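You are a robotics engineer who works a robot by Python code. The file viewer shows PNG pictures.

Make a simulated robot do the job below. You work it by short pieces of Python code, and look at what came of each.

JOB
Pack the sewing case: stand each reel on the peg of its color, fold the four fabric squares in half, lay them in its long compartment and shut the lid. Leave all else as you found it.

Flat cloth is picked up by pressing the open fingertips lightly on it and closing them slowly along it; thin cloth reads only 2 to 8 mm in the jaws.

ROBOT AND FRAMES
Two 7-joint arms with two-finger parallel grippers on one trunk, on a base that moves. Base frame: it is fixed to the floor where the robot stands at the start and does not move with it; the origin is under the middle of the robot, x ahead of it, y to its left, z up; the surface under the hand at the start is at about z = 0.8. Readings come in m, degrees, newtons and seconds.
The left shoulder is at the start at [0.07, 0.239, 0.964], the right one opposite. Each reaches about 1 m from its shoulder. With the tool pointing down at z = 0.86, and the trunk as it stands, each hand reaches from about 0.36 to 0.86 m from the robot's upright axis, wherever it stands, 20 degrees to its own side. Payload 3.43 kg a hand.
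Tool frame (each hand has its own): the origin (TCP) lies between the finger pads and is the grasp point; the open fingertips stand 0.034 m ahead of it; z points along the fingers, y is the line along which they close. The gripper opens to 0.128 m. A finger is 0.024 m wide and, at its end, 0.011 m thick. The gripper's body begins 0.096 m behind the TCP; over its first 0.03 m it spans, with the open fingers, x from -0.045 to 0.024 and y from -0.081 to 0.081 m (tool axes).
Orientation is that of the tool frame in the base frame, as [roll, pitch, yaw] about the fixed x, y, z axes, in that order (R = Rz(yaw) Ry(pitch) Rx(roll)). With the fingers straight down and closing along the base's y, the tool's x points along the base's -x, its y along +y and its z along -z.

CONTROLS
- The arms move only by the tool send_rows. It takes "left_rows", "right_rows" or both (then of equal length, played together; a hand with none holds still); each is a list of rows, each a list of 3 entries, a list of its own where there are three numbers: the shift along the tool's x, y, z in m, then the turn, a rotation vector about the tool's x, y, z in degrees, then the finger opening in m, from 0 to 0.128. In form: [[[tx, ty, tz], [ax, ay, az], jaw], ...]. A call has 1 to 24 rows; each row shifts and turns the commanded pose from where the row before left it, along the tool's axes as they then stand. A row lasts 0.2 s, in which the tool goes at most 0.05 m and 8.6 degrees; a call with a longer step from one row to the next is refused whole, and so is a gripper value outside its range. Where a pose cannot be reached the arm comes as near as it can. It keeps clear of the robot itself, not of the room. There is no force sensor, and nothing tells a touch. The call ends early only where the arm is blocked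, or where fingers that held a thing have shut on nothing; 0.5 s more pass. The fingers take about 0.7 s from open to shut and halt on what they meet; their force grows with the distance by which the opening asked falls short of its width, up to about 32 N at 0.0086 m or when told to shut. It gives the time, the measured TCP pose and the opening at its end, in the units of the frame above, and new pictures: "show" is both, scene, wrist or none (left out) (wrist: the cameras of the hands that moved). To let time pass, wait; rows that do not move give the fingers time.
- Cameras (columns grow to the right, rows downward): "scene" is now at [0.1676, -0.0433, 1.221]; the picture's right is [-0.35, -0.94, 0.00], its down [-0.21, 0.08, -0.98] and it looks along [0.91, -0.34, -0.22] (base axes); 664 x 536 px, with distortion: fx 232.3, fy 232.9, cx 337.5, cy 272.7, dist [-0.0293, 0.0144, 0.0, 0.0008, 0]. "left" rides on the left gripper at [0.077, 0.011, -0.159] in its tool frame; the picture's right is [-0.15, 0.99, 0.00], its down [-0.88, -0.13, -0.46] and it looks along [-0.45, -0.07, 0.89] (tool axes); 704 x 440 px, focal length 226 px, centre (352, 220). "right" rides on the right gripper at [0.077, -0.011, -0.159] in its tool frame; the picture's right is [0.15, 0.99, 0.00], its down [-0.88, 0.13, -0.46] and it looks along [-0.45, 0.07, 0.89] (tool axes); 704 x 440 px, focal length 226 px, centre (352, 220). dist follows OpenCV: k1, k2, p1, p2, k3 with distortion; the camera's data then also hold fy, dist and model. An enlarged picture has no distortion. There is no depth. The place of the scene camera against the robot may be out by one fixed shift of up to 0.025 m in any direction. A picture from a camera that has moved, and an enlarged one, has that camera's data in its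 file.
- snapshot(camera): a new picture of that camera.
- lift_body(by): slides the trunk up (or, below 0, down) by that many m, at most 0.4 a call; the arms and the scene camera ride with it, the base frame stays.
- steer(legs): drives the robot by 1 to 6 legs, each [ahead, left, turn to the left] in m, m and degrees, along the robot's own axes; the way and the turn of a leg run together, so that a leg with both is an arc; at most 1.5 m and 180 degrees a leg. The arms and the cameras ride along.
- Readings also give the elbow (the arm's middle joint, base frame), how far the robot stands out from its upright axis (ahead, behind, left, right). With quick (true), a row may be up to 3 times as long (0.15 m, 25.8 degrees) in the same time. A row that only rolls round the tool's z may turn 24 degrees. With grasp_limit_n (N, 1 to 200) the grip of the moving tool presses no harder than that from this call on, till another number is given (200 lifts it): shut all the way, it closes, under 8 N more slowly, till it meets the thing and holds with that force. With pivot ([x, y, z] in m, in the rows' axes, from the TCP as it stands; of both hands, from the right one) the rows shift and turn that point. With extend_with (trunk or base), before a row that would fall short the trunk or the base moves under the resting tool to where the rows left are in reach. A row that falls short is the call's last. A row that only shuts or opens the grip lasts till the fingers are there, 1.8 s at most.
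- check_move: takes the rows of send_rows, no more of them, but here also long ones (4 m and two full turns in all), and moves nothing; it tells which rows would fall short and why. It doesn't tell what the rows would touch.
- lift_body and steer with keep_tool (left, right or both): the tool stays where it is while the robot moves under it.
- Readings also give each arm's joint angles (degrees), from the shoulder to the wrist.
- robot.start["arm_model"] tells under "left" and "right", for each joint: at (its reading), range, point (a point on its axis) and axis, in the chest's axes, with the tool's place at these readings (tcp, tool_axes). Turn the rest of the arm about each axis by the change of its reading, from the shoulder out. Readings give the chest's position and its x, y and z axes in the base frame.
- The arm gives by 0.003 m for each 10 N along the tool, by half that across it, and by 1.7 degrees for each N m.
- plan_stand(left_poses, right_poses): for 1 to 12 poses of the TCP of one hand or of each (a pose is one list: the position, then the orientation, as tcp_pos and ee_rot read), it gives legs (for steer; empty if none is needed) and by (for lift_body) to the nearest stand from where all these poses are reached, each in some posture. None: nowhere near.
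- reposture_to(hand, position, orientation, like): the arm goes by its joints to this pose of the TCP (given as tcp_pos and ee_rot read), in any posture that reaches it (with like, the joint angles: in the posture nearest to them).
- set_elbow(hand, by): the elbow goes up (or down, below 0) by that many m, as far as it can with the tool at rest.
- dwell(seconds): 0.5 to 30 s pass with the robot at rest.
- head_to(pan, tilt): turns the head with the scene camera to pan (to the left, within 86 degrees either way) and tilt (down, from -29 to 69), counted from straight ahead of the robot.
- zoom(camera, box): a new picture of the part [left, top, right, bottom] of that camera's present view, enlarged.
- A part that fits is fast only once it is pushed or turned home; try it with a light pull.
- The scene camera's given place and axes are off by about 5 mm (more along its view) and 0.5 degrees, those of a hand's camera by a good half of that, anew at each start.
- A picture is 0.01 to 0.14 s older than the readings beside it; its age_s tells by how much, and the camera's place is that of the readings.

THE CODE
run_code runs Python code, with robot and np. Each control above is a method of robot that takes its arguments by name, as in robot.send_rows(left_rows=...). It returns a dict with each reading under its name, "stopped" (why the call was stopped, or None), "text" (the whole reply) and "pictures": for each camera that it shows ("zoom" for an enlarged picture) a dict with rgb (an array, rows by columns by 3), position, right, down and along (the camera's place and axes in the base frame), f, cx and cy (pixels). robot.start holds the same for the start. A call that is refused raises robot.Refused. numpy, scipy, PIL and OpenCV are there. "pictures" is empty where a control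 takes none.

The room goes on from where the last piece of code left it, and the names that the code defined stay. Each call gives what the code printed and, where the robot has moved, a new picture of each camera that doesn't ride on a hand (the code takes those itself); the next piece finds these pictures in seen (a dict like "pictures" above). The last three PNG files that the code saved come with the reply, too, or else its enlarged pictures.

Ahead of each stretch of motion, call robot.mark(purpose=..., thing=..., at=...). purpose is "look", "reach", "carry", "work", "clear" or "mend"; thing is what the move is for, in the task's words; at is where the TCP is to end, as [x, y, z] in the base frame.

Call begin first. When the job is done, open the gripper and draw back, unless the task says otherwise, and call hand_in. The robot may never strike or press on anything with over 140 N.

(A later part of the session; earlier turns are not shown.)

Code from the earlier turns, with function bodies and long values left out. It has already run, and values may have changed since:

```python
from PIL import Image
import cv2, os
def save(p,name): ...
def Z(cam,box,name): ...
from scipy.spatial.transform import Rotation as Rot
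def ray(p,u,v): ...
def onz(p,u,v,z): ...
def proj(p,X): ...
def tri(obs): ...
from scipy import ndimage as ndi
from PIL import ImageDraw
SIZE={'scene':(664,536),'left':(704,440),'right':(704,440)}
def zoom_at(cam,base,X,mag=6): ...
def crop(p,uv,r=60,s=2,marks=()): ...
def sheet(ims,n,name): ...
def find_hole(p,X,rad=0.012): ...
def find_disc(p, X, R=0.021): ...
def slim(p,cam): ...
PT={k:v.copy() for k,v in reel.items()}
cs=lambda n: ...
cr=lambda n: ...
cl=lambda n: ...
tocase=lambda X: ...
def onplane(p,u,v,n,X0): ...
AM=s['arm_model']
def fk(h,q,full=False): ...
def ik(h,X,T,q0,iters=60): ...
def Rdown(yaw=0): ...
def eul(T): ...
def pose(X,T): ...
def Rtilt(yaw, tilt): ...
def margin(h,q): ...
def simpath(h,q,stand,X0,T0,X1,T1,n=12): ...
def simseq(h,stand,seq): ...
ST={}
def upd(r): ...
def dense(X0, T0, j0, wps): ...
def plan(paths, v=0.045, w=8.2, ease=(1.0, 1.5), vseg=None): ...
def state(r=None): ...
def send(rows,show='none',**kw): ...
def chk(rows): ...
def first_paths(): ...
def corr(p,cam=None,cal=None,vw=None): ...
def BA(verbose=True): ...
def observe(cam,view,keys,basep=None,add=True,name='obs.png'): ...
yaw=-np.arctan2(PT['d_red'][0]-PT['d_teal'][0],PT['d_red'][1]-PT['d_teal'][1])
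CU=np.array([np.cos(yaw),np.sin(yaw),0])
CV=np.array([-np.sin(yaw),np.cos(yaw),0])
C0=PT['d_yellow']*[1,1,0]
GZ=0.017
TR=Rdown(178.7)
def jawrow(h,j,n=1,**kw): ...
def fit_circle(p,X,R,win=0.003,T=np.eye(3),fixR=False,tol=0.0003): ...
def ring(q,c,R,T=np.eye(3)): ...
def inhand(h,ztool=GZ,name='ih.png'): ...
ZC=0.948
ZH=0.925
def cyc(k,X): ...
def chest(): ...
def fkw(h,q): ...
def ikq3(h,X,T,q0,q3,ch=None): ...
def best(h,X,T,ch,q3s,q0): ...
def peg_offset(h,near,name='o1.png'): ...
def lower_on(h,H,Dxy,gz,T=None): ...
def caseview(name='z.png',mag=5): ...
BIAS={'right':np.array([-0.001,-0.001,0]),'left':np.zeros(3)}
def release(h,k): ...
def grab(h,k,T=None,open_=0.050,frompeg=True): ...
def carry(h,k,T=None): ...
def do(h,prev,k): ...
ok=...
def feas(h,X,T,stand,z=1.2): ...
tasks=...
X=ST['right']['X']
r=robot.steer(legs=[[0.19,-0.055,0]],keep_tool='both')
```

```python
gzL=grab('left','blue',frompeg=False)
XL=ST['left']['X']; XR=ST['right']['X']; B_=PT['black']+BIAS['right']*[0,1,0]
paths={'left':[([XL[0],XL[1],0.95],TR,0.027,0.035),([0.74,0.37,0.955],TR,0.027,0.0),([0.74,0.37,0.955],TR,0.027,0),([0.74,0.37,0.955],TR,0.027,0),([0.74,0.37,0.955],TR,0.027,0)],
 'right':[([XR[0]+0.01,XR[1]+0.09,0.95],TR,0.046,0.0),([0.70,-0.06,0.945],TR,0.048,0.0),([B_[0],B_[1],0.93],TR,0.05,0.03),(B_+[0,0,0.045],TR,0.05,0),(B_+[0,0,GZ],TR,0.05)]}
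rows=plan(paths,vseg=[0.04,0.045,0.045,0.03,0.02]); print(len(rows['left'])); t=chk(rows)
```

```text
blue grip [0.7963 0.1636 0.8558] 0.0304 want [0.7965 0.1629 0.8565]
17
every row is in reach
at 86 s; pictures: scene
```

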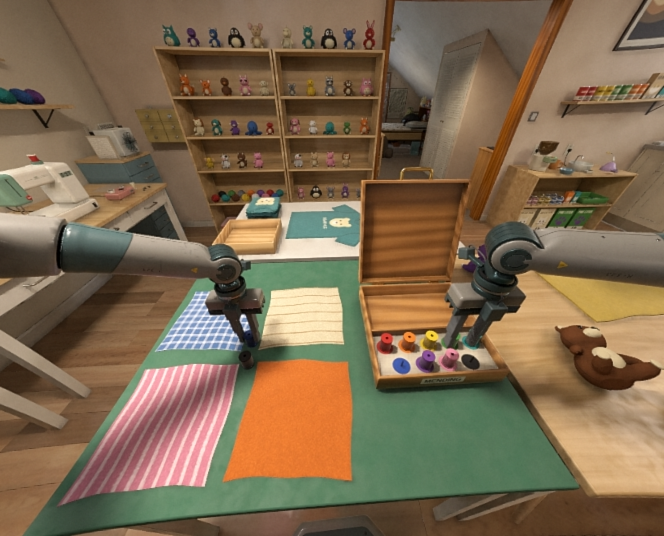

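```python
robot.mark(purpose='reach',thing='black reel (right hand); blue reel lifted in the left',at=(B_+[0,0,GZ]).round(4).tolist())
send(rows); jawrow('right',0.027); state()
assert 0.028<ST['right']['w']<0.034
gz=ST['right']['X'][2]-PT['black'][2]
XL=ST['left']['X']; XR=ST['right']['X']; D=PT['d_black']+BIAS['right']; DB=PT['d_blue']
WL=[DB[0],-0.19,0.955]
paths={'left':[(XL,TR,0.027,0.0),(WL,TR,0.027,0),(WL,TR,0.027,0)],
 'right':[([XR[0],XR[1],ZC+0.004],TR,0.027,0.035),([D[0],D[1],ZC+0.004],TR,0.027,0.025),([D[0],D[1],ZH],TR,0.027)]}
rows=plan(paths); t=chk(rows)
if 'every row' in t:
    robot.mark(purpose='carry',thing='black reel and blue reel',at=[round(D[0],4),round(D[1],4),0.885])
    send(rows); state()
    H,_=inhand('right',gz); off,n=peg_offset('right','black'); print(H,PT['d_black']+off)
```

```text
left [0.7398, 0.3705, 0.9554] [179.9, 0.0, -1.4] w 0.0304 [112.8, 63.6, -122.0, 107.8, -84.0, 76.1, 39.2] elb [0.465, 0.556, 1.272]
right [0.7273, 0.1591, 0.8558] [179.8, 0.1, -1.4] w 0.0312 [84.9, -12.4, -101.3, 73.2, -92.0, 78.8, 87.9] elb [0.671, -0.17, 1.161]
t 91.1 stopped None base [0.1904, -0.0512, 0.5] chest [0.1958, -0.0522, 1.2039]
every row is in reach
left [0.6787, -0.1896, 0.9543] [-180.0, 0.0, -1.4] w 0.0304 [104.5, -2.8, -107.9, 97.9, -77.6, 70.0, 94.7] elb [0.676, 0.134, 1.3]
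right [0.6728, -0.4354, 0.9239] [-179.9, 0.1, -1.4] w 0.0312 [94.5, 69.0, -102.5, 122.6, -93.2, 82.2, 55.1] elb [0.445, -0.683, 1.21]
t 96.2 stopped None base [0.1904, -0.0512, 0.5] chest [0.1956, -0.0578, 1.2027]
in hand rim [ 2.8  0.7 16.2] 16.34 58  hole [ 2.   0.7 16.2] 3.92 91
   black [-1.1 -1.5] 22.95 72 
   pink [-0.8 -1.8] 22.94 67 
   teal [-1.3 -1.6] 23.0 71 
   green [-1.1 -1.7] 23.01 75 
   yellow [-1. -2.] 22.9 75 
   purple [-0.7 -1.8] 23.0 71 
   orange [-0.8 -2.3] 22.99 77 
[ 0.6755 -0.4361  0.9077] [ 0.6705 -0.4369  0.8276]
at 96 s; pictures: scene, ih.png, o1.png, w.png
```

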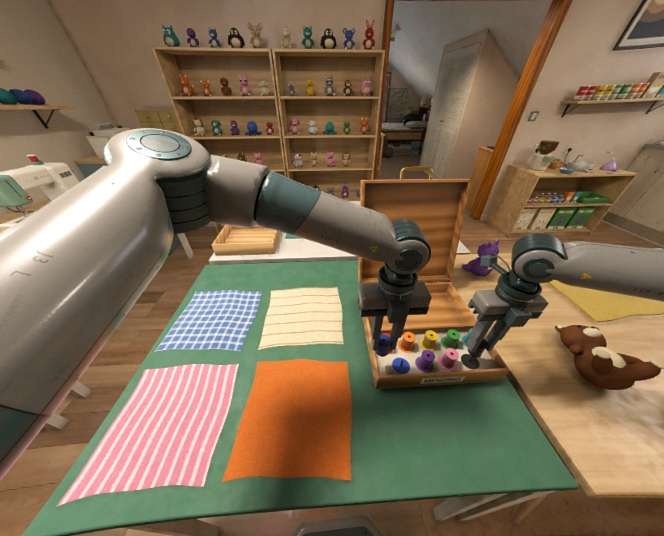

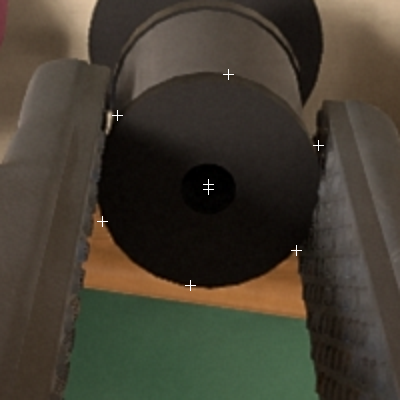

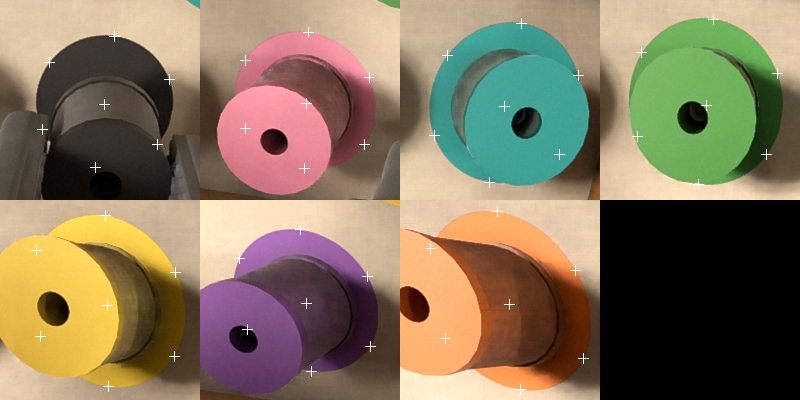

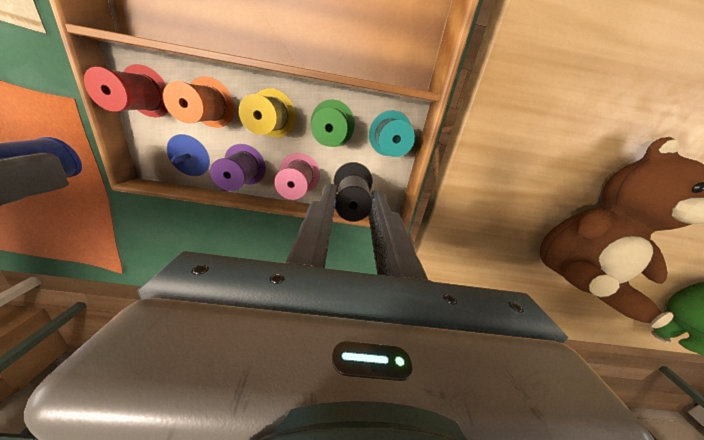

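```python
def inhand(h,ztool=GZ,name='ih.png'):
    bp=robot.snapshot(camera=h)['pictures'][h]; bp['cam']=h; X,T=ST[h]['X'],ST[h]['T']
    G=X+T[:,2]*ztool; p=zoom_at(h,corr(bp),G,3); q=corr(p)
    c,Rf,n=fit_circle(q,G,0.016,0.004,T); c2,R2,n2=fit_circle(q,c,0.0038,0.0015,T)
    im=crop(p,proj(q,G),100,2,ring(q,c,Rf,T)+ring(q,c2,R2,T)[:1]); im.save(name)
    print('in hand rim',(T.T@(c-X)*1000).round(1),round(Rf*1000,2),n,' hole',(T.T@(c2-X)*1000).round(1),round(R2*1000,2),n2)
    return (c2 if n2>70 else c),im
H,_=inhand('right',gz)
ok=lower_on('right',H,PT['d_black']+off,gz)
if ok:
    release('right','black'); XR=ST['right']['X']; XL=ST['left']['X']
    paths={'right':[([XR[0],XR[1],0.94],TR,0.04,0.02),([XR[0]-0.01,XR[1]-0.03,0.96],TR,0.05,0),([XR[0]-0.01,XR[1]-0.03,0.96],TR,0.05,0)],
           'left':[([DB[0],-0.205,0.954],TR,0.027,0),([DB[0],DB[1],0.948],TR,0.027,0.015),([DB[0],DB[1],ZH],TR,0.027)]}
    rows=plan(paths,v=0.03); t=chk(rows)
    if 'every row' in t:
        robot.mark(purpose='carry',thing='blue reel',at=[round(DB[0],4),round(DB[1],4),0.885])
        send(rows); state()
        H,_=inhand('left',gzL); off,n=peg_offset('left','blue'); print(H,DB+off)
```

```text
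in hand rim [ 2.8  0.7 16.2] 16.33 59  hole [ 2.   0.7 16.2] 3.91 91
target [ 0.6685 -0.4361] 0.8841 got [ 0.6686 -0.4364  0.8858] [180.   -0.1  -1. ] 0.0312
in hand rim [ 2.9  0.6 16.2] 16.37 57  hole [ 2.1  0.6 16.2] 3.91 91
seated
every row is in reach
left [0.6747, -0.2494, 0.9253] [179.9, -0.1, -1.4] w 0.0304 [101.0, -10.9, -108.6, 88.9, -78.4, 69.7, 94.4] elb [0.67, 0.074, 1.273]
right [0.658, -0.4659, 0.9606] [-179.8, -0.1, -1.5] w 0.0488 [97.8, 74.2, -100.0, 123.6, -89.8, 86.5, 51.0] elb [0.41, -0.698, 1.219]
t 100.0 stopped None base [0.1904, -0.0512, 0.5] chest [0.1953, -0.0585, 1.2038]
in hand rim [-0.1 -0.4 16.3] 15.99 69  hole [-0.2 -0.5 16.3] 3.91 91
   blue [-0.6  1. ] 23.11 71 
   purple [-0.6  0.8] 23.1 73 
   orange [-0.4  0.8] 23.15 75 
   red [-0.5  1. ] 23.15 74 
   yellow [-0.5  0.7] 23.06 74 
   pink [-0.5  0.5] 23.05 75 
   green [-0.5  0.4] 23.14 76 
[ 0.6745 -0.249   0.909 ] [ 0.6749 -0.2482  0.8276]
at 100 s; pictures: scene, ih.png, o1.png, w.png
```

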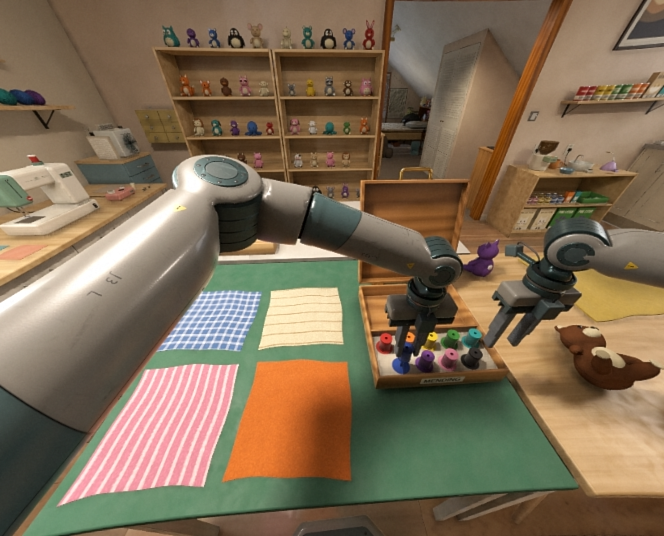

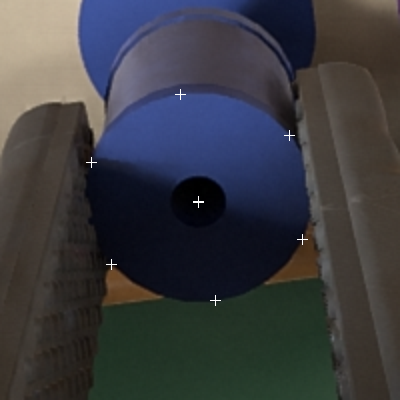

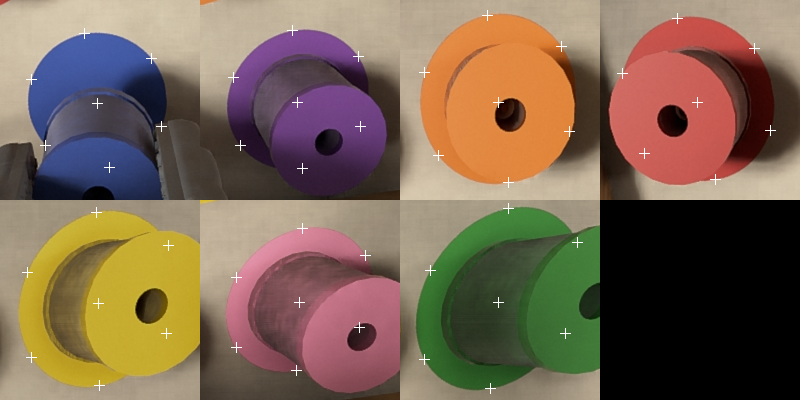

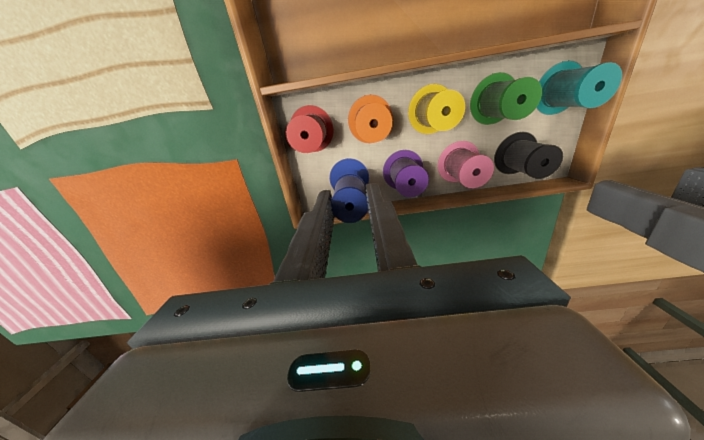

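```python
ok=lower_on('left',H,DB+off,gzL)
def ortho(q,x0,x1,y0,y1,z,res=0.0005,grid=0.05):
    xs=np.arange(x1,x0,-res); ys=np.arange(y1,y0,-res); Y,Xg=np.meshgrid(ys,xs)
    uv=proj(q,np.stack([Xg,Y,np.full_like(Xg,z)],-1)).astype(np.float32)
    im=cv2.remap(np.asarray(q['rgb']).astype(np.uint8),uv[...,0],uv[...,1],cv2.INTER_CUBIC)
    return im,xs,ys
def gridded(im,xs,ys,grid=0.05,pts=()):
    I=Image.fromarray(im); d=ImageDraw.Draw(I); res=xs[0]-xs[1]
    for x in np.arange(np.ceil(xs[-1]/grid)*grid,xs[0],grid):
        v=(xs[0]-x)/res; d.line([0,v,8,v],fill='white'); d.text((10,v-5),'%.2f'%x,fill='white')
    for y in np.arange(np.ceil(ys[-1]/grid)*grid,ys[0],grid):
        u=(ys[0]-y)/res; d.line([u,0,u,8],fill='white'); d.text((u-12,10),'%.2f'%y,fill='white')
    for p_ in pts:
        u,v=(ys[0]-p_[1])/res,(xs[0]-p_[0])/res; d.line([u-5,v,u+5,v],fill='red'); d.line([u,v-5,u,v+5],fill='red')
    return I
def scene_over(x0,x1,y0,y1,z,cam='scene'):
    bp=robot.snapshot(camera=cam)['pictures'][cam]; bp['cam']=cam; W,Hh=SIZE[cam]
    uv=proj(corr(bp),np.array([[x,y,z] for x in(x0,x1) for y in(y0,y1)]))
    box=[int(max(uv[:,0].min()-3,0)),int(max(uv[:,1].min()-3,0)),int(min(uv[:,0].max()+3,W)),int(min(uv[:,1].max()+3,Hh))]
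    p=robot.zoom(camera=cam,box=box)['pictures']['zoom']; p['cam']=cam; return corr(p)
CL={}
def cloth_outline(name,c,half=0.165,z=0.801):
    q=scene_over(c[0]-half,c[0]+half,c[1]-half,c[1]+half,z); im,xs,ys=ortho(q,c[0]-half,c[0]+half,c[1]-half,c[1]+half,z,0.001)
    f=im.astype(float); green=(f[...,1]>f[...,0]*1.15)&(f[...,1]>f[...,2]*1.05)|(f.sum(2)<30)
    m=ndi.binary_opening(~green,iterations=2); lab,n=ndi.label(m); m=ndi.binary_fill_holes(lab==lab[len(xs)//2,len(ys)//2])
    ii,jj=np.nonzero(m); pts=np.stack([xs[ii],ys[jj]],1); cen=pts.mean(0)
    cor=np.array([pts[((pts-cen)@np.array(d)).argmax()] for d in((-1,1),(-1,-1),(1,-1),(1,1))])  # near-left, near-right, far-right, far-left
    CL[name]=dict(pts=pts,cen=cen,cor=cor,m=m,xs=xs,ys=ys); print(name,'centre',cen,'area',len(pts)*1e-6,'side',np.sqrt(len(pts)*1e-6),'\n',cor.round(3).tolist())
    return gridded(im,xs,ys,pts=list(cor)+[cen])
sheet([cloth_outline('cream',(0.91,0.0)),cloth_outline('orange',(0.606,0.01))],2,'c.png')
```

```text
target [ 0.6751 -0.2487] 0.8842 got [ 0.6753 -0.2481  0.8856] [180.   -0.1  -1.4] 0.0304
in hand rim [-0.1 -0.3 16.3] 16.06 71  hole [-0.1 -0.3 16.3] 3.91 91
seated
cream centre [0.8997 0.0118] area 0.062531 side 0.250061992313906 
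 [[0.771, 0.14], [0.772, -0.109], [1.02, -0.11], [1.019, 0.138]]
orange centre [0.6006 0.0181] area 0.06316 side 0.2513165334791963 
 [[0.481, 0.156], [0.464, -0.094], [0.714, -0.112], [0.732, 0.134]]
at 101 s; pictures: scene, ih.png, c.png
```

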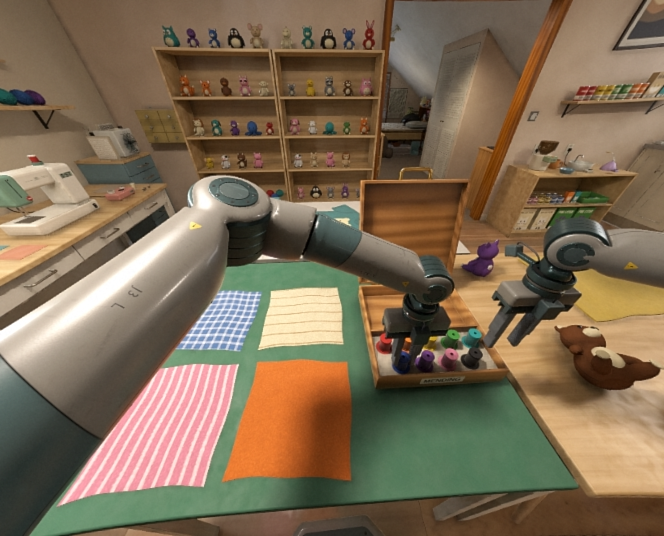

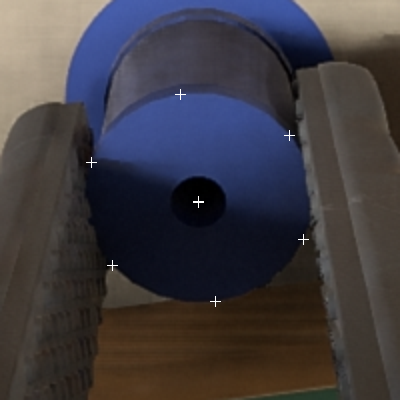

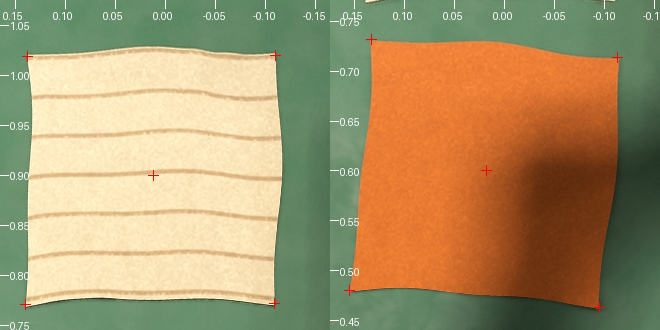

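```python
def zmatch(c,half,zs=np.arange(0.792,0.810,0.0005),cams=('left','scene')):
    qs=[scene_over(c[0]-half*1.6,c[0]+half*1.6,c[1]-half*1.6,c[1]+half*1.6,0.8,cam) for cam in cams]; sc=[]
    for z in zs:
        ms=[]
        for q in qs:
            im,xs,ys=ortho(q,c[0]-half,c[0]+half,c[1]-half,c[1]+half,z,0.00025); f=im.astype(float)+5
            ms.append(ndi.gaussian_filter((f[...,0]/f[...,1]>0.9).astype(float),1))
        sc.append(np.abs(ms[0]-ms[1]).mean())
    zb=zs[np.argmin(sc)]
    return zb,min(sc),[Image.fromarray(ortho(q,c[0]-half,c[0]+half,c[1]-half,c[1]+half,zb,0.00025)[0]).resize((200,200)) for q in qs]
ims=[]
for c in [(0.714,-0.112),(0.772,-0.109),(0.732,0.134),(0.481,0.156)]:
    zb,s_,im=zmatch(c,0.02); print(c,zb,s_); ims+=im
sheet(ims,4,'zm.png')
def cloth_frame(n):
    pts=CL[n]['pts']; cor=CL[n]['cor']; v=(cor[0]-cor[1]+cor[3]-cor[2]); u=(cor[3]-cor[0]+cor[2]-cor[1])
    a=(np.arctan2(-v[0],v[1])+np.arctan2(u[1],u[0]))/2; U=np.array([np.cos(a),np.sin(a)]); V=np.array([-np.sin(a),np.cos(a)])
    loc=np.stack([(pts-CL[n]['cen'])@U,(pts-CL[n]['cen'])@V],1); out=[]
    mid=loc[abs(loc[:,0])<0.02]; vc=(mid[:,1].max()+mid[:,1].min())/2
    for sgn in (1,-1):
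        b=loc[abs(loc[:,1]-sgn*0.085)<0.03]; out.append(np.r_[CL[n]['cen']+U*b[:,0].mean()+V*(vc+sgn*0.10),0])
    d=out[0]-out[1]; ang=np.degrees(np.arctan2(-d[0],d[1])); print(n,'angle',np.degrees(a),ang,out)
    return out[0],out[1],ang
PL,PR,ang=cloth_frame('orange')
```

```text
(0.714, -0.112) 0.7989999999999993 0.01663450269382623
(0.772, -0.109) 0.7999999999999992 0.02580918946028317
(0.732, 0.134) 0.7984999999999993 0.21673135955703368
(0.481, 0.156) 0.801499999999999 0.311101053806154
orange angle -4.300594323975443 -4.671489851982353 [array([0.6073, 0.1163, 0.    ]), array([ 0.591, -0.083,  0.   ])]
at 101 s; pictures: zm.png
```

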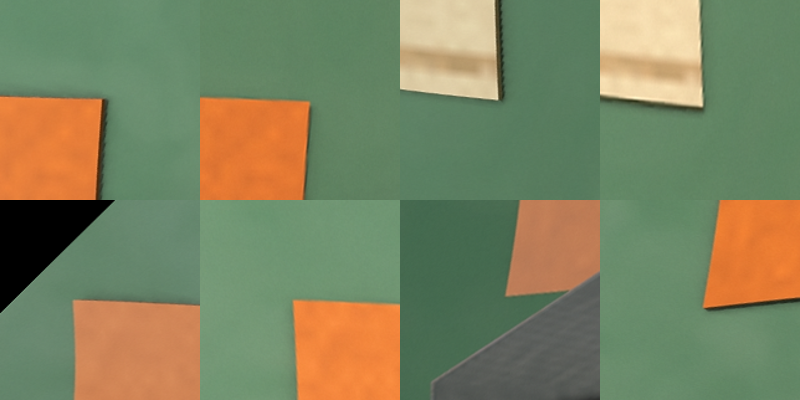

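```python
OPEN=0.056
release('left','blue'); XL=ST['left']['X']; XR=ST['right']['X']; TP=Rdown(90+ang)
paths={'left':[([XL[0],XL[1],0.945],TR,0.039,0.025),([0.63,0.0,0.935],Rdown(130),0.05,0.05),([PL[0],PL[1],0.90],TP,OPEN,0.02),([PL[0],PL[1],0.855],TP,OPEN)],
       'right':[(XR,TR,0.05,0),([0.615,-0.24,0.945],Rdown(130),0.05,0.05),([PR[0],PR[1],0.90],TP,OPEN,0.02),([PR[0],PR[1],0.855],TP,OPEN)]}
rows=plan(paths,vseg=[0.03,0.045,0.045,0.03]); t=chk(rows)
if 'every row' in t:
    robot.mark(purpose='reach',thing='orange fabric square',at=[round(PR[0],4),round(PR[1],4),0.833])
    r=send(rows,show='wrist'); state()
    for c in('left','right'): save(r['pictures'][c],'w'+c+'.png')
    caseview()
```

```text
right hand would fall short: row 13, 14, 15 (row 13: joint 6, 7 at its end (1 is at the shoulder); short by 0.03 m and 8.0 degrees; the last pose is in reach with the trunk moved by -0.1 m; with extend_with the robot looks for a place from which the rows are in reach)
at 102 s; pictures: scene
```

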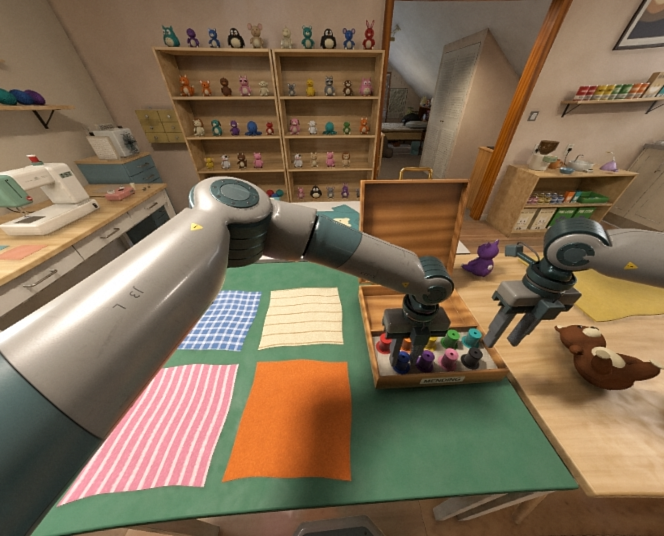

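```python
ch=chest()
for h,X,yw in(('right',PR,85),('right',PR,265),('left',PL,85),('left',PL,265)):
    for o_ in best(h,X+[0,0,0.833],Rdown(yw),ch,(-145,-125,-100,-75),[100,40,-100,110,-80,80,100 if (h=='right')==(yw<180) else 0]): print(h,yw,*o_)
def appr(yl,yr,sep=0.2,roll=0):
    d=(PL-PR)/np.linalg.norm(PL-PR); m=(PL+PR)/2; a=m+d*sep/2; b=m-d*sep/2
    Rx=lambda r_:Rot.from_euler('x',r_,degrees=True).as_matrix()
    TL_=Rx(-roll)@Rdown(yl+ang);TR_=Rx(roll)@Rdown(yr+ang)
    return {'left':[([XL[0],XL[1],0.945],TR,0.039,0.025),([0.63,0.02,0.935],Rdown((yl+178)/2),0.05,0.05),([a[0],a[1],0.90],TL_,OPEN,0.02),([a[0],a[1],0.833],TL_,OPEN)],
       'right':[(XR,TR,0.05,0),([0.615,-0.26,0.945],Rdown((yr+178)/2),0.05,0.05),([b[0],b[1],0.90],TR_,OPEN,0.02),([b[0],b[1],0.833],TR_,OPEN)]}
for a_ in [(270,270,0.2,0),(90,270,0.2,0),(90,270,0.215,0),(90,270,0.225,0),(90,270,0.21,3),(90,270,0.21,6)]:
    print(a_,end=' '); chk(plan(appr(*a_)))
```

```text
right 85 [117, -4, -145, 115, -58, 30, 172] 66.6 [0.65, -0.24, 1.37]
right 85 [100, 15, -125, 112, -77, 54, 172] 95.3 [0.68, -0.38, 1.26]
right 85 [78, 26, -100, 114, -96, 77, 172] 99.7 [0.65, -0.45, 1.12]
right 85 [54, 23, -75, 118, -116, 102, 172] 78.6 [0.6, -0.43, 0.97]
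right 265 [116, -6, -145, 126, -101, 29, 40] 0.0 [0.66, -0.23, 1.37]
right 265 [99, 11, -125, 126, -103, 58, 31] 0.0 [0.69, -0.35, 1.25]
right 265 [77, 20, -100, 126, -109, 86, 23] 0.0 [0.66, -0.41, 1.1]
right 265 [54, 19, -75, 126, -118, 110, 13] 0.0 [0.6, -0.4, 0.97]
left 85 [111, 24, -145, 133, -109, 44, 12] 0.0 [0.64, 0.34, 1.32]
left 85 [97, 36, -125, 133, -108, 64, 4] 0.0 [0.62, 0.42, 1.23]
left 85 [77, 43, -100, 133, -110, 83, -3] 0.0 [0.59, 0.45, 1.12]
left 85 [56, 42, -75, 133, -114, 100, -10] 0.0 [0.55, 0.45, 1.02]
left 265 [112, 26, -145, 127, -94, 41, 172] 37.4 [0.64, 0.36, 1.32]
left 265 [97, 39, -125, 129, -101, 61, 172] 30.1 [0.61, 0.43, 1.23]
left 265 [77, 44, -100, 131, -108, 81, 172] 15.2 [0.58, 0.46, 1.13]
left 265 [56, 42, -75, 133, -114, 100, 170] 0.0 [0.55, 0.45, 1.02]
(270, 270, 0.2, 0) every row is in reach
(90, 270, 0.2, 0) every row is in reach
(90, 270, 0.215, 0) every row is in reach
(90, 270, 0.225, 0) every row is in reach
(90, 270, 0.21, 3) every row is in reach
(90, 270, 0.21, 6) every row is in reach
at 102 s; pictures: scene
```

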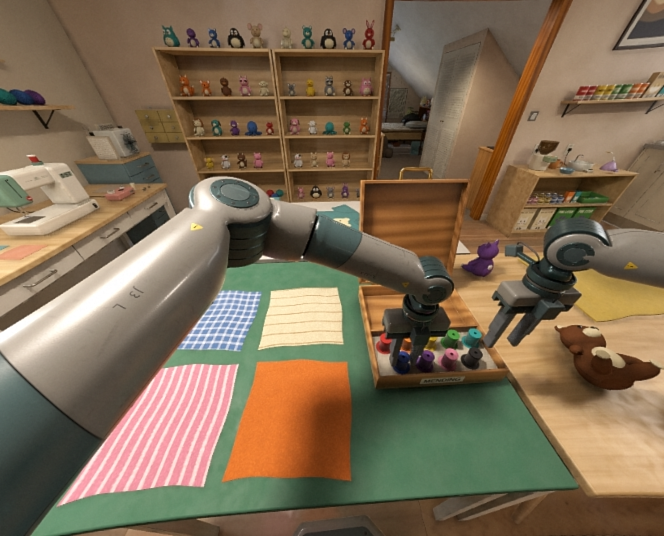

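```python
for a_ in [(90,270,0.10,0),(90,270,0.16,0),(90,270,0.18,0),(90,270,0.19,0)]:
    print(a_,end=' '); chk(plan(appr(*a_)))
bp=robot.snapshot(camera='scene')['pictures']['scene']; bp['cam']='scene'
X,T=ST['right']['X'],ST['right']['T']
q=corr(zoom_at('scene',corr(bp),X+T@np.array([0.04,0,-0.14]),6))
I=Image.fromarray(np.asarray(q['rgb']).astype(np.uint8)); d=ImageDraw.Draw(I)
for x in (0.077,0.09,0.10,0.11,0.12):
    a,b=proj(q,X+T@np.array([x,-0.011,-0.14])),proj(q,X+T@np.array([x,-0.011,-0.21])); d.line([*a,*b],fill='red'); d.text(tuple(a),str(x),fill='yellow')
I.save('cam.png')
```

```text
(90, 270, 0.1, 0) left hand would fall short: row 15 (row 15: the arm would meet the other arm; short by 0.022 m and 3.0 degrees; another posture of the arm reaches the last pose; with extend_with the robot looks for a place from which the rows are in reach)
right hand would fall short: row 14, 15 (row 14: the arm would meet the other arm; short by 0.029 m and 5.0 degrees; the last pose is in reach with the trunk moved by 0.05 m; with extend_with the robot looks for a place from which the rows are in reach)
(90, 270, 0.16, 0) every row is in reach
(90, 270, 0.18, 0) every row is in reach
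(90, 270, 0.19, 0) every row is in reach
at 102 s; pictures: scene, cam.png
```

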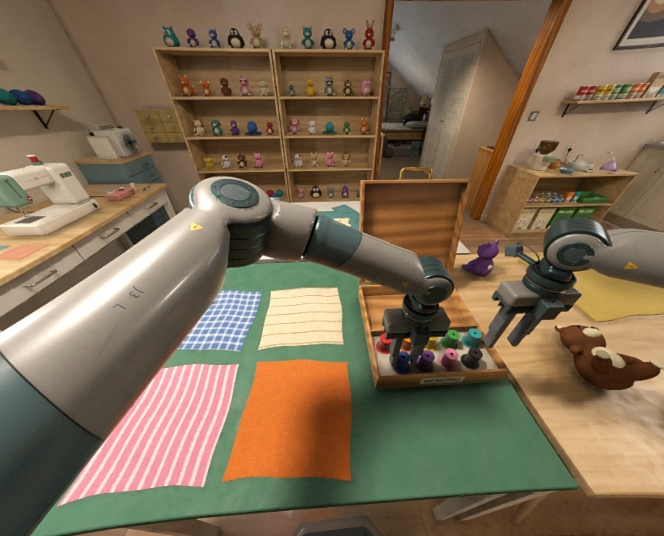

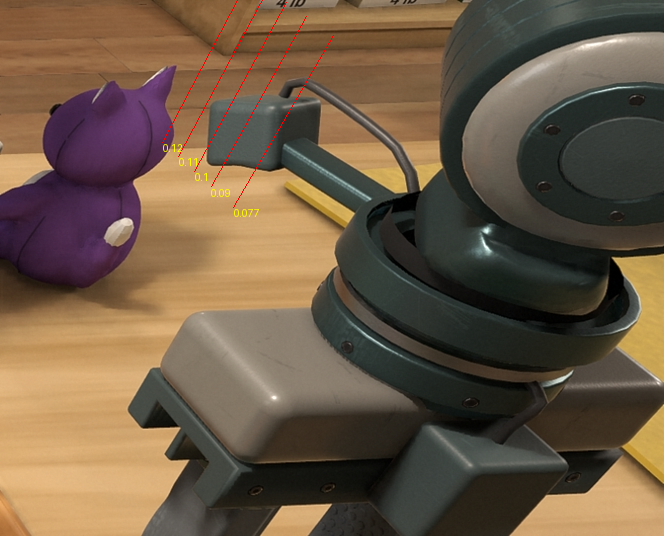

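```python
SEP=0.212
def pinch_pts(PL,PR):
    d=(PL-PR)/np.linalg.norm(PL-PR); m=(PL+PR)/2; return m+d*SEP/2,m-d*SEP/2
a,b=pinch_pts(PL,PR); TL_,TR_=Rdown(90+ang),Rdown(270+ang)
paths={'left':[([XL[0],XL[1],0.945],TR,0.039,0.025),([0.63,0.0,0.935],Rdown(130),0.05,0.05),([a[0],a[1],0.89],TL_,OPEN,0.02),([a[0],a[1],0.85],TL_,OPEN)],
       'right':[(XR,TR,0.05,0),([0.60,-0.25,0.945],Rdown(222),0.05,0.05),([b[0],b[1],0.89],TR_,OPEN,0.02),([b[0],b[1],0.85],TR_,OPEN)]}
rows=plan(paths,vseg=[0.03,0.045,0.045,0.03]); t=chk(rows)
if 'every row' in t:
    robot.mark(purpose='reach',thing='orange fabric square',at=[round(b[0],4),round(b[1],4),0.833])
    r=send(rows,show='wrist'); state()
    for c in('left','right'): save(r['pictures'][c],'w'+c+'.png')
    caseview()
```

```text
every row is in reach
left [0.607, 0.122, 0.8508] [180.0, -0.1, -94.7] w 0.0564 [99.4, 37.1, -124.9, 134.4, -106.1, 64.1, 4.0] elb [0.616, 0.422, 1.244]
right [0.59, -0.0899, 0.8486] [179.9, 0.4, 85.2] w 0.0548 [84.9, 19.6, -106.1, 128.2, -105.1, 79.6, 25.8] elb [0.674, -0.407, 1.158]
t 107.0 stopped None base [0.1904, -0.0512, 0.5] chest [0.1957, -0.0546, 1.2033]
at 107 s; pictures: scene, wleft.png, wright.png, z.png
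```

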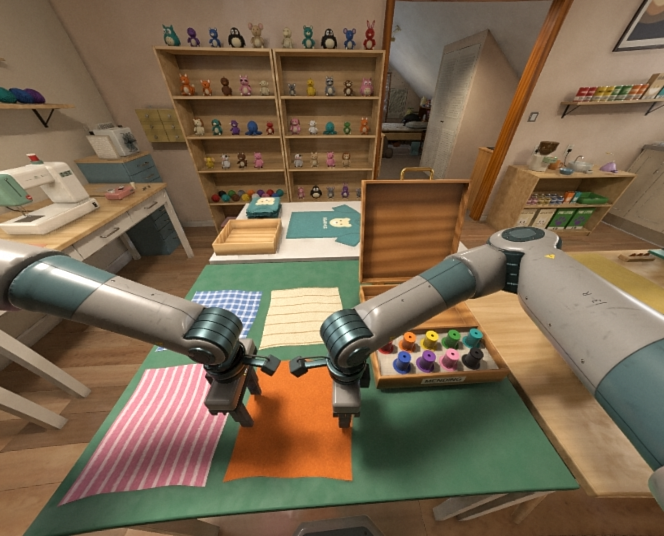

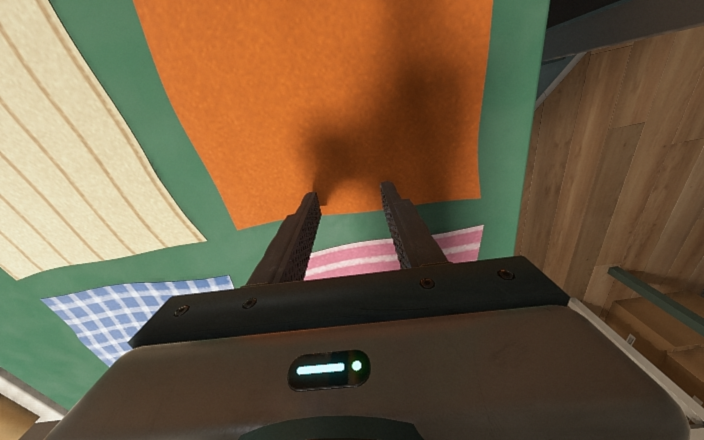

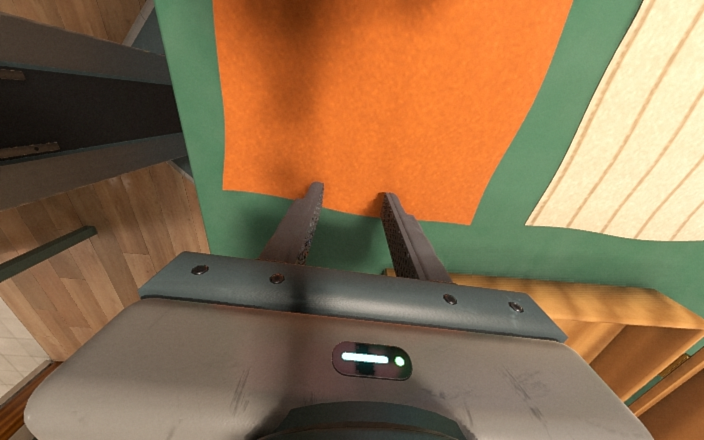

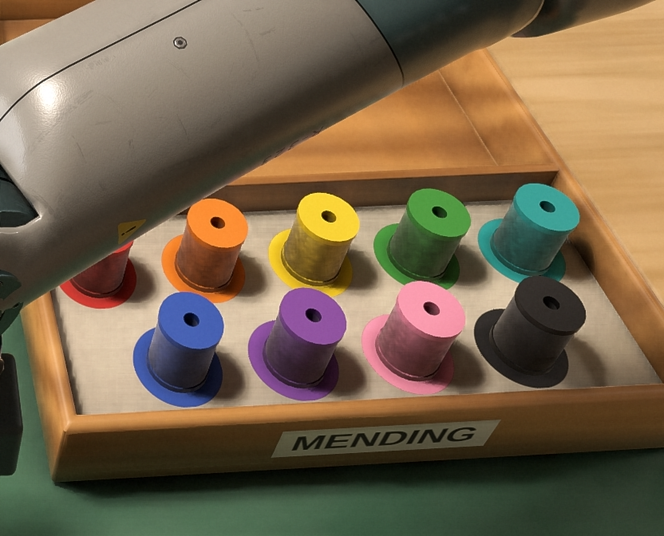

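```python
ZP=0.8315
send(plan({'left':[([a[0],a[1],ZP],TL_,OPEN)],'right':[([b[0],b[1],ZP],TR_,OPEN)]},v=0.01,ease=(0,0.5))); state()
def tips(name='t.png',mag=3,dz=0.034):
    ims=[]
    for h in('left','right'):
        bp=robot.snapshot(camera=h)['pictures'][h]; bp['cam']=h
        p=zoom_at(h,corr(bp),ST[h]['X']+ST[h]['T'][:,2]*dz,mag); ims.append(Image.fromarray(np.asarray(p['rgb']).astype(np.uint8)))
    sheet(ims,2,name)
tips()
```

```text
left [0.608, 0.1219, 0.8356] [-179.8, 0.1, -94.7] w 0.0564 [97.3, 36.7, -125.3, 133.2, -108.3, 63.9, 4.2] elb [0.619, 0.42, 1.231]
right [0.5904, -0.0899, 0.835] [179.9, 0.0, 85.7] w 0.0548 [83.4, 19.7, -107.0, 127.3, -107.1, 78.9, 24.7] elb [0.672, -0.409, 1.147]
t 108.0 stopped None base [0.1904, -0.0512, 0.5] chest [0.1945, -0.0548, 1.2038]
at 108 s; pictures: scene, t.png
```

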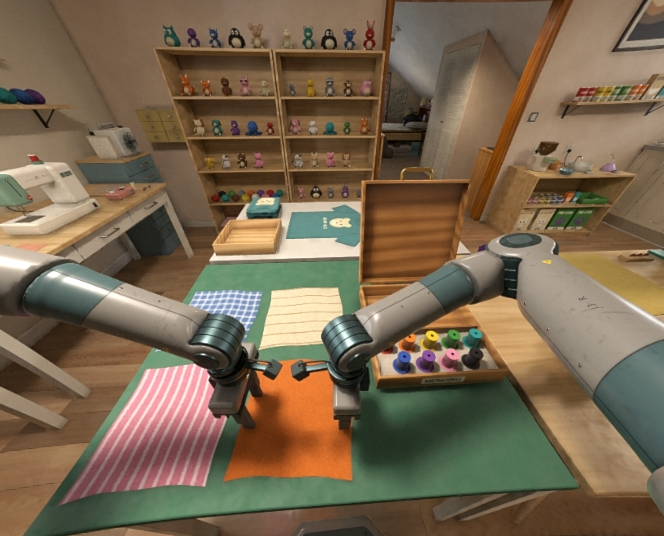

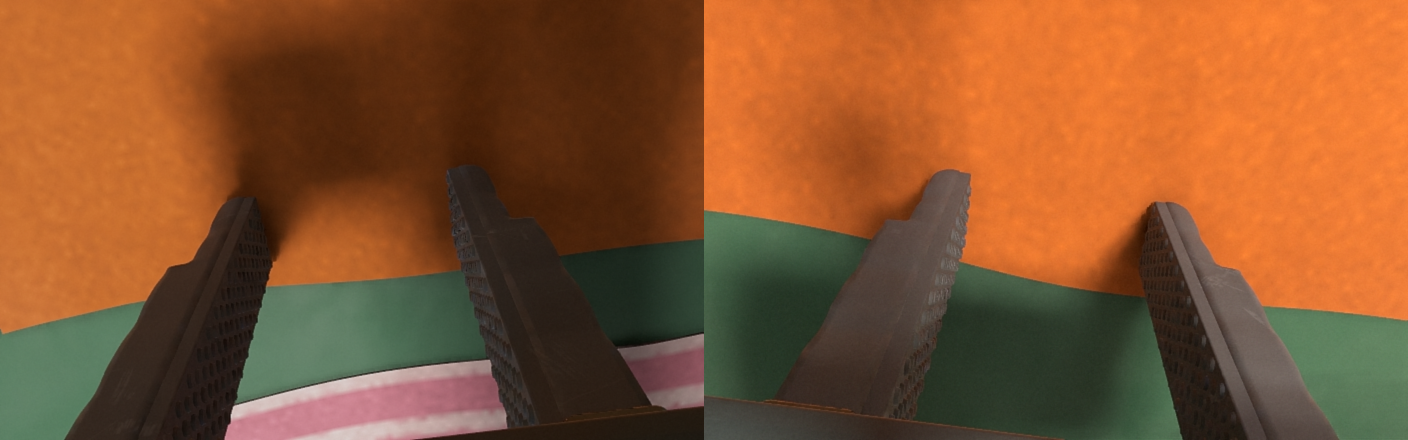

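```python
def pinch(name):
    robot.mark(purpose='work',thing=name+' fabric square',at=ST['right']['X'].round(4).tolist())
    js=[0.050,0.044,0.038,0.032,0.026,0.020,0.014,0.0,0.0]
    rw=[[[0,0,-0.0001],[0,0,0],j] for j in js]
    send({'left':rw,'right':rw}); state()
pinch('orange'); tips(mag=2)
```

```text
left [0.6076, 0.1214, 0.8356] [-179.8, 0.3, -94.8] w 0.0058 [97.4, 36.5, -125.3, 133.3, -108.2, 64.1, 4.4] elb [0.62, 0.418, 1.231]
right [0.5906, -0.0894, 0.835] [180.0, 0.0, 85.8] w 0.0024 [83.4, 19.7, -106.9, 127.3, -106.9, 78.9, 24.5] elb [0.672, -0.409, 1.147]
t 114.9 stopped None base [0.1904, -0.0512, 0.5] chest [0.1945, -0.055, 1.2033]
at 115 s; pictures: scene, t.png
```

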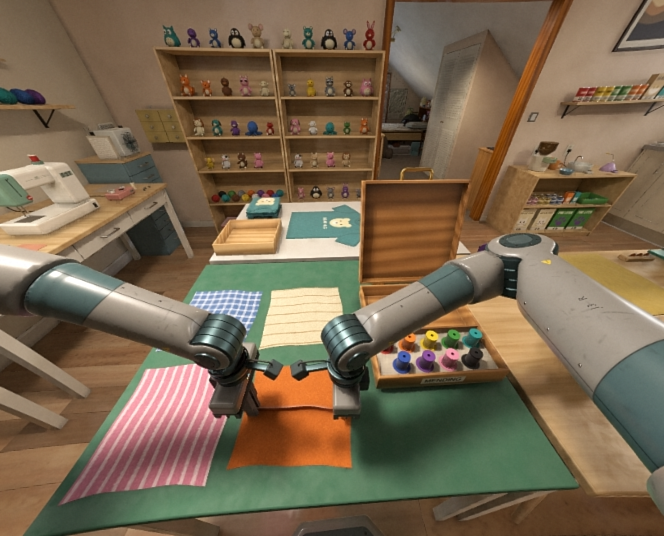

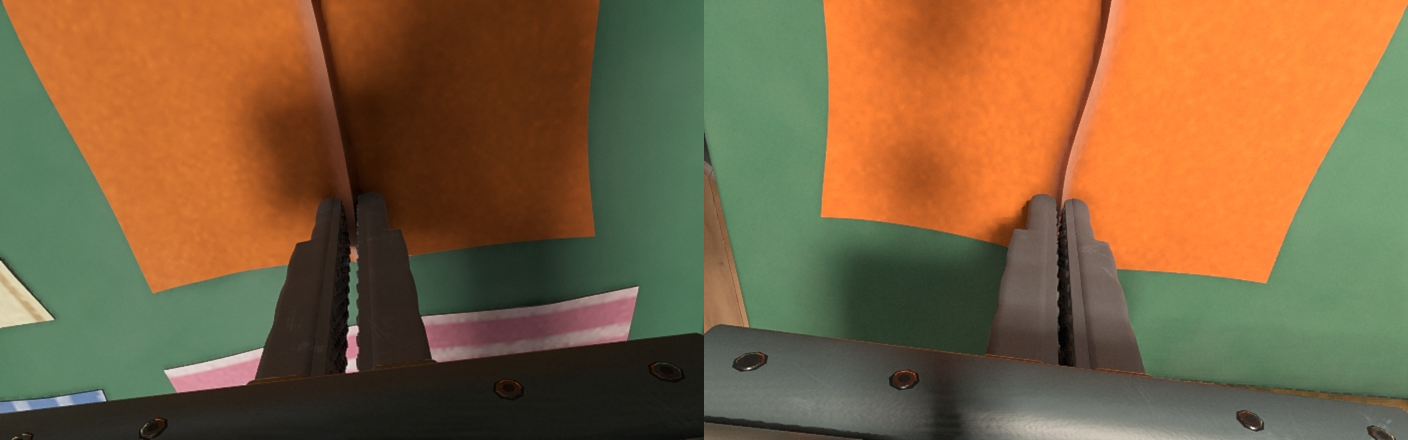

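```python
def edge_lengths():
    ims=[]
    for h in('left','right'):
        bp=robot.snapshot(camera=h)['pictures'][h]; bp['cam']=h; q=corr(bp); X=ST[h]['X']
        im,xs,ys=ortho(q,X[0]-0.15,X[0]+0.15,X[1]-0.13,X[1]+0.13,0.801,0.0007); ims.append(gridded(im,xs,ys,0.02,[X]))
    sheet(ims,2,'e.png')
edge_lengths()
XL=ST['left']['X']; XR=ST['right']['X']
robot.mark(purpose='work',thing='orange fabric square',at=[round(XR[0]+0.03,3),round(XR[1],3),1.0])
send(plan({'left':[([XL[0],XL[1],0.94],TL_,0.0,0.03),([XL[0]+0.03,XL[1]-0.01,1.005],TL_,0.0)],'right':[([XR[0],XR[1],0.94],TR_,0.0,0.03),([XR[0]+0.03,XR[1]-0.01,1.005],TR_,0.0)]},v=0.025)); state()
tips(mag=1.6,dz=0.07)
bp=robot.snapshot(camera='scene')['pictures']['scene']; bp['cam']='scene'
save(zoom_at('scene',corr(bp),(ST['left']['X']+ST['right']['X'])/2-[0,0,0.08],3),'z.png')
```

```text
left [0.6388, 0.1121, 1.0019] [179.6, -0.3, -94.2] w 0.0024 [115.6, 38.8, -114.9, 131.4, -79.8, 70.9, -7.9] elb [0.583, 0.431, 1.343]
right [0.6201, -0.1002, 1.0029] [-179.8, -0.2, 85.3] w 0.0024 [99.6, 23.6, -94.0, 127.5, -83.2, 84.3, 18.1] elb [0.662, -0.435, 1.269]
t 117.3 stopped None base [0.1904, -0.0512, 0.5] chest [0.1957, -0.0547, 1.2032]
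at 118 s; pictures: scene, e.png, t.png, z.png
```

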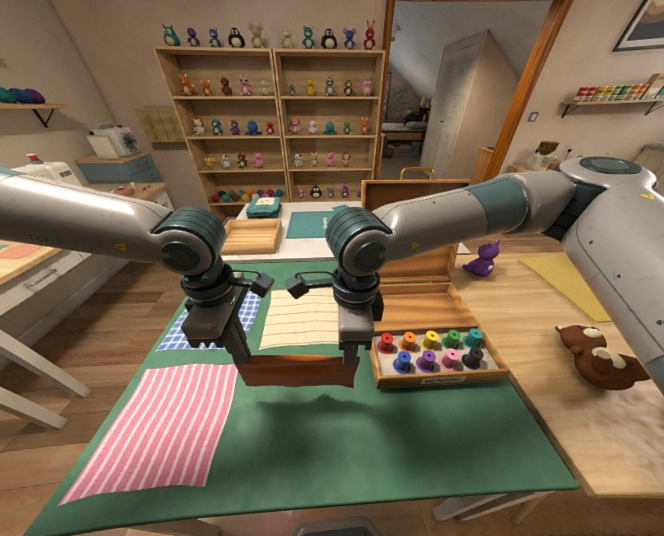

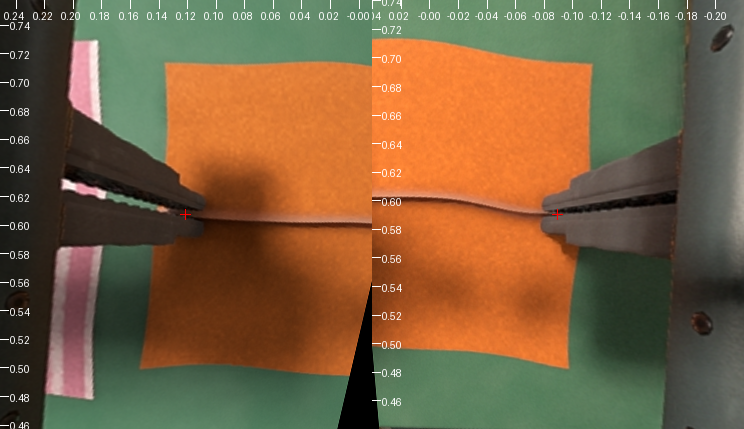

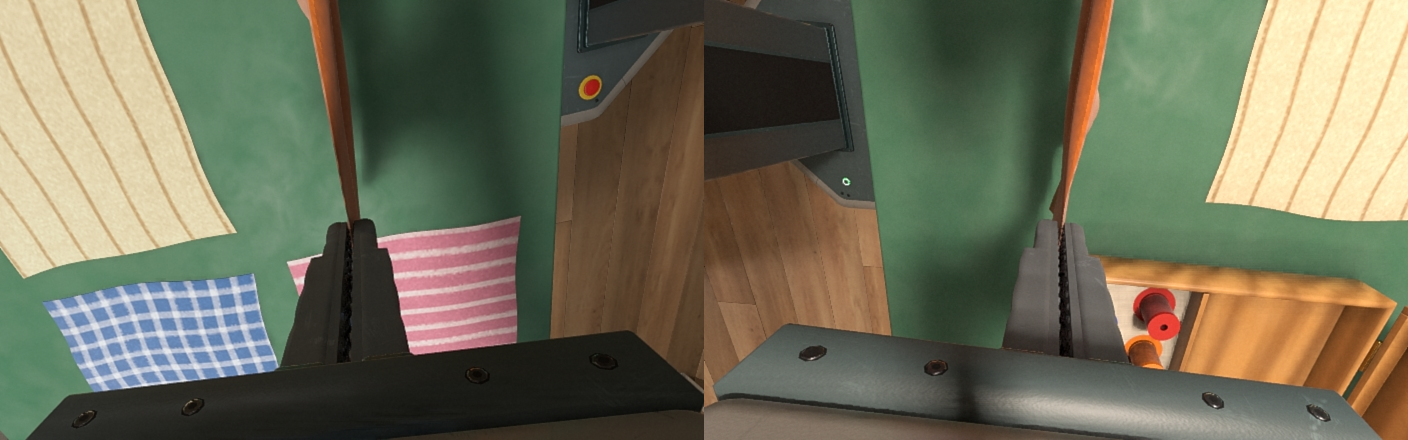

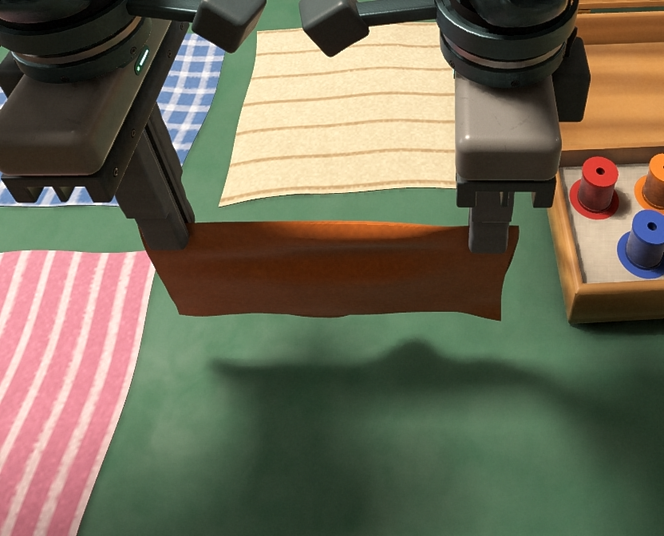

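```python
yawd=np.degrees(yaw)
def casepose(h,u,z,tilt,dv=0.0,sep=None):
    sep=sep or SEP; T=Rot.from_euler('z',yawd,degrees=True).as_matrix()@Rtilt(90 if h=='left' else 270,tilt)
    tip=C0+u*CU+((sep/2 if h=='left' else -sep/2)+dv)*CV+[0,0,z]
    return tip-0.034*T[:,2],T
def both(pts,jaw=0.0):
    return {h:[(*casepose(h,*p_[:4]),jaw if len(p_)<6 else p_[5],p_[4]) for p_ in pts] for h in('left','right')}
to_case=[(0.06,0.995,8,0.20,0.06),(0.195,0.99,15,0.0,0.03),(0.203,0.935,18,0,0)]
lay=[(0.197,0.912,19,0,0.008),(0.145,0.866,25,0,0.03),(0.095,0.822,30,0,0)]
chk(plan(both(to_case+lay)))
rows=plan(both(to_case),vseg=[0.04,0.04,0.025],ease=(1.5,1.5)); t=chk(rows)
if 'every row' in t:
    robot.mark(purpose='carry',thing='orange fabric square',at=casepose('right',0.095,0.822,30)[0].round(4).tolist())
    send(rows); state(); tips(mag=1.3,dz=0.07)
    bp=robot.snapshot(camera='scene')['pictures']['scene']; bp['cam']='scene'
    save(zoom_at('scene',corr(bp),C0+0.15*CU+[0,0,0.87],4),'z.png')
```

```text
every row is in reach
every row is in reach
left [0.9244, -0.2416, 0.9678] [-161.8, 0.2, -91.5] w 0.0024 [99.3, -15.9, -112.3, 50.2, -83.9, 68.9, -24.9] elb [0.661, 0.039, 1.257]
right [0.9206, -0.4545, 0.9686] [161.8, -0.1, 88.7] w 0.0024 [93.5, 52.8, -96.6, 87.7, -99.1, 71.6, -51.7] elb [0.547, -0.615, 1.218]
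t 122.5 stopped None base [0.1904, -0.0512, 0.5] chest [0.1966, -0.058, 1.2036]
at 123 s; pictures: scene, t.png, z.png
```

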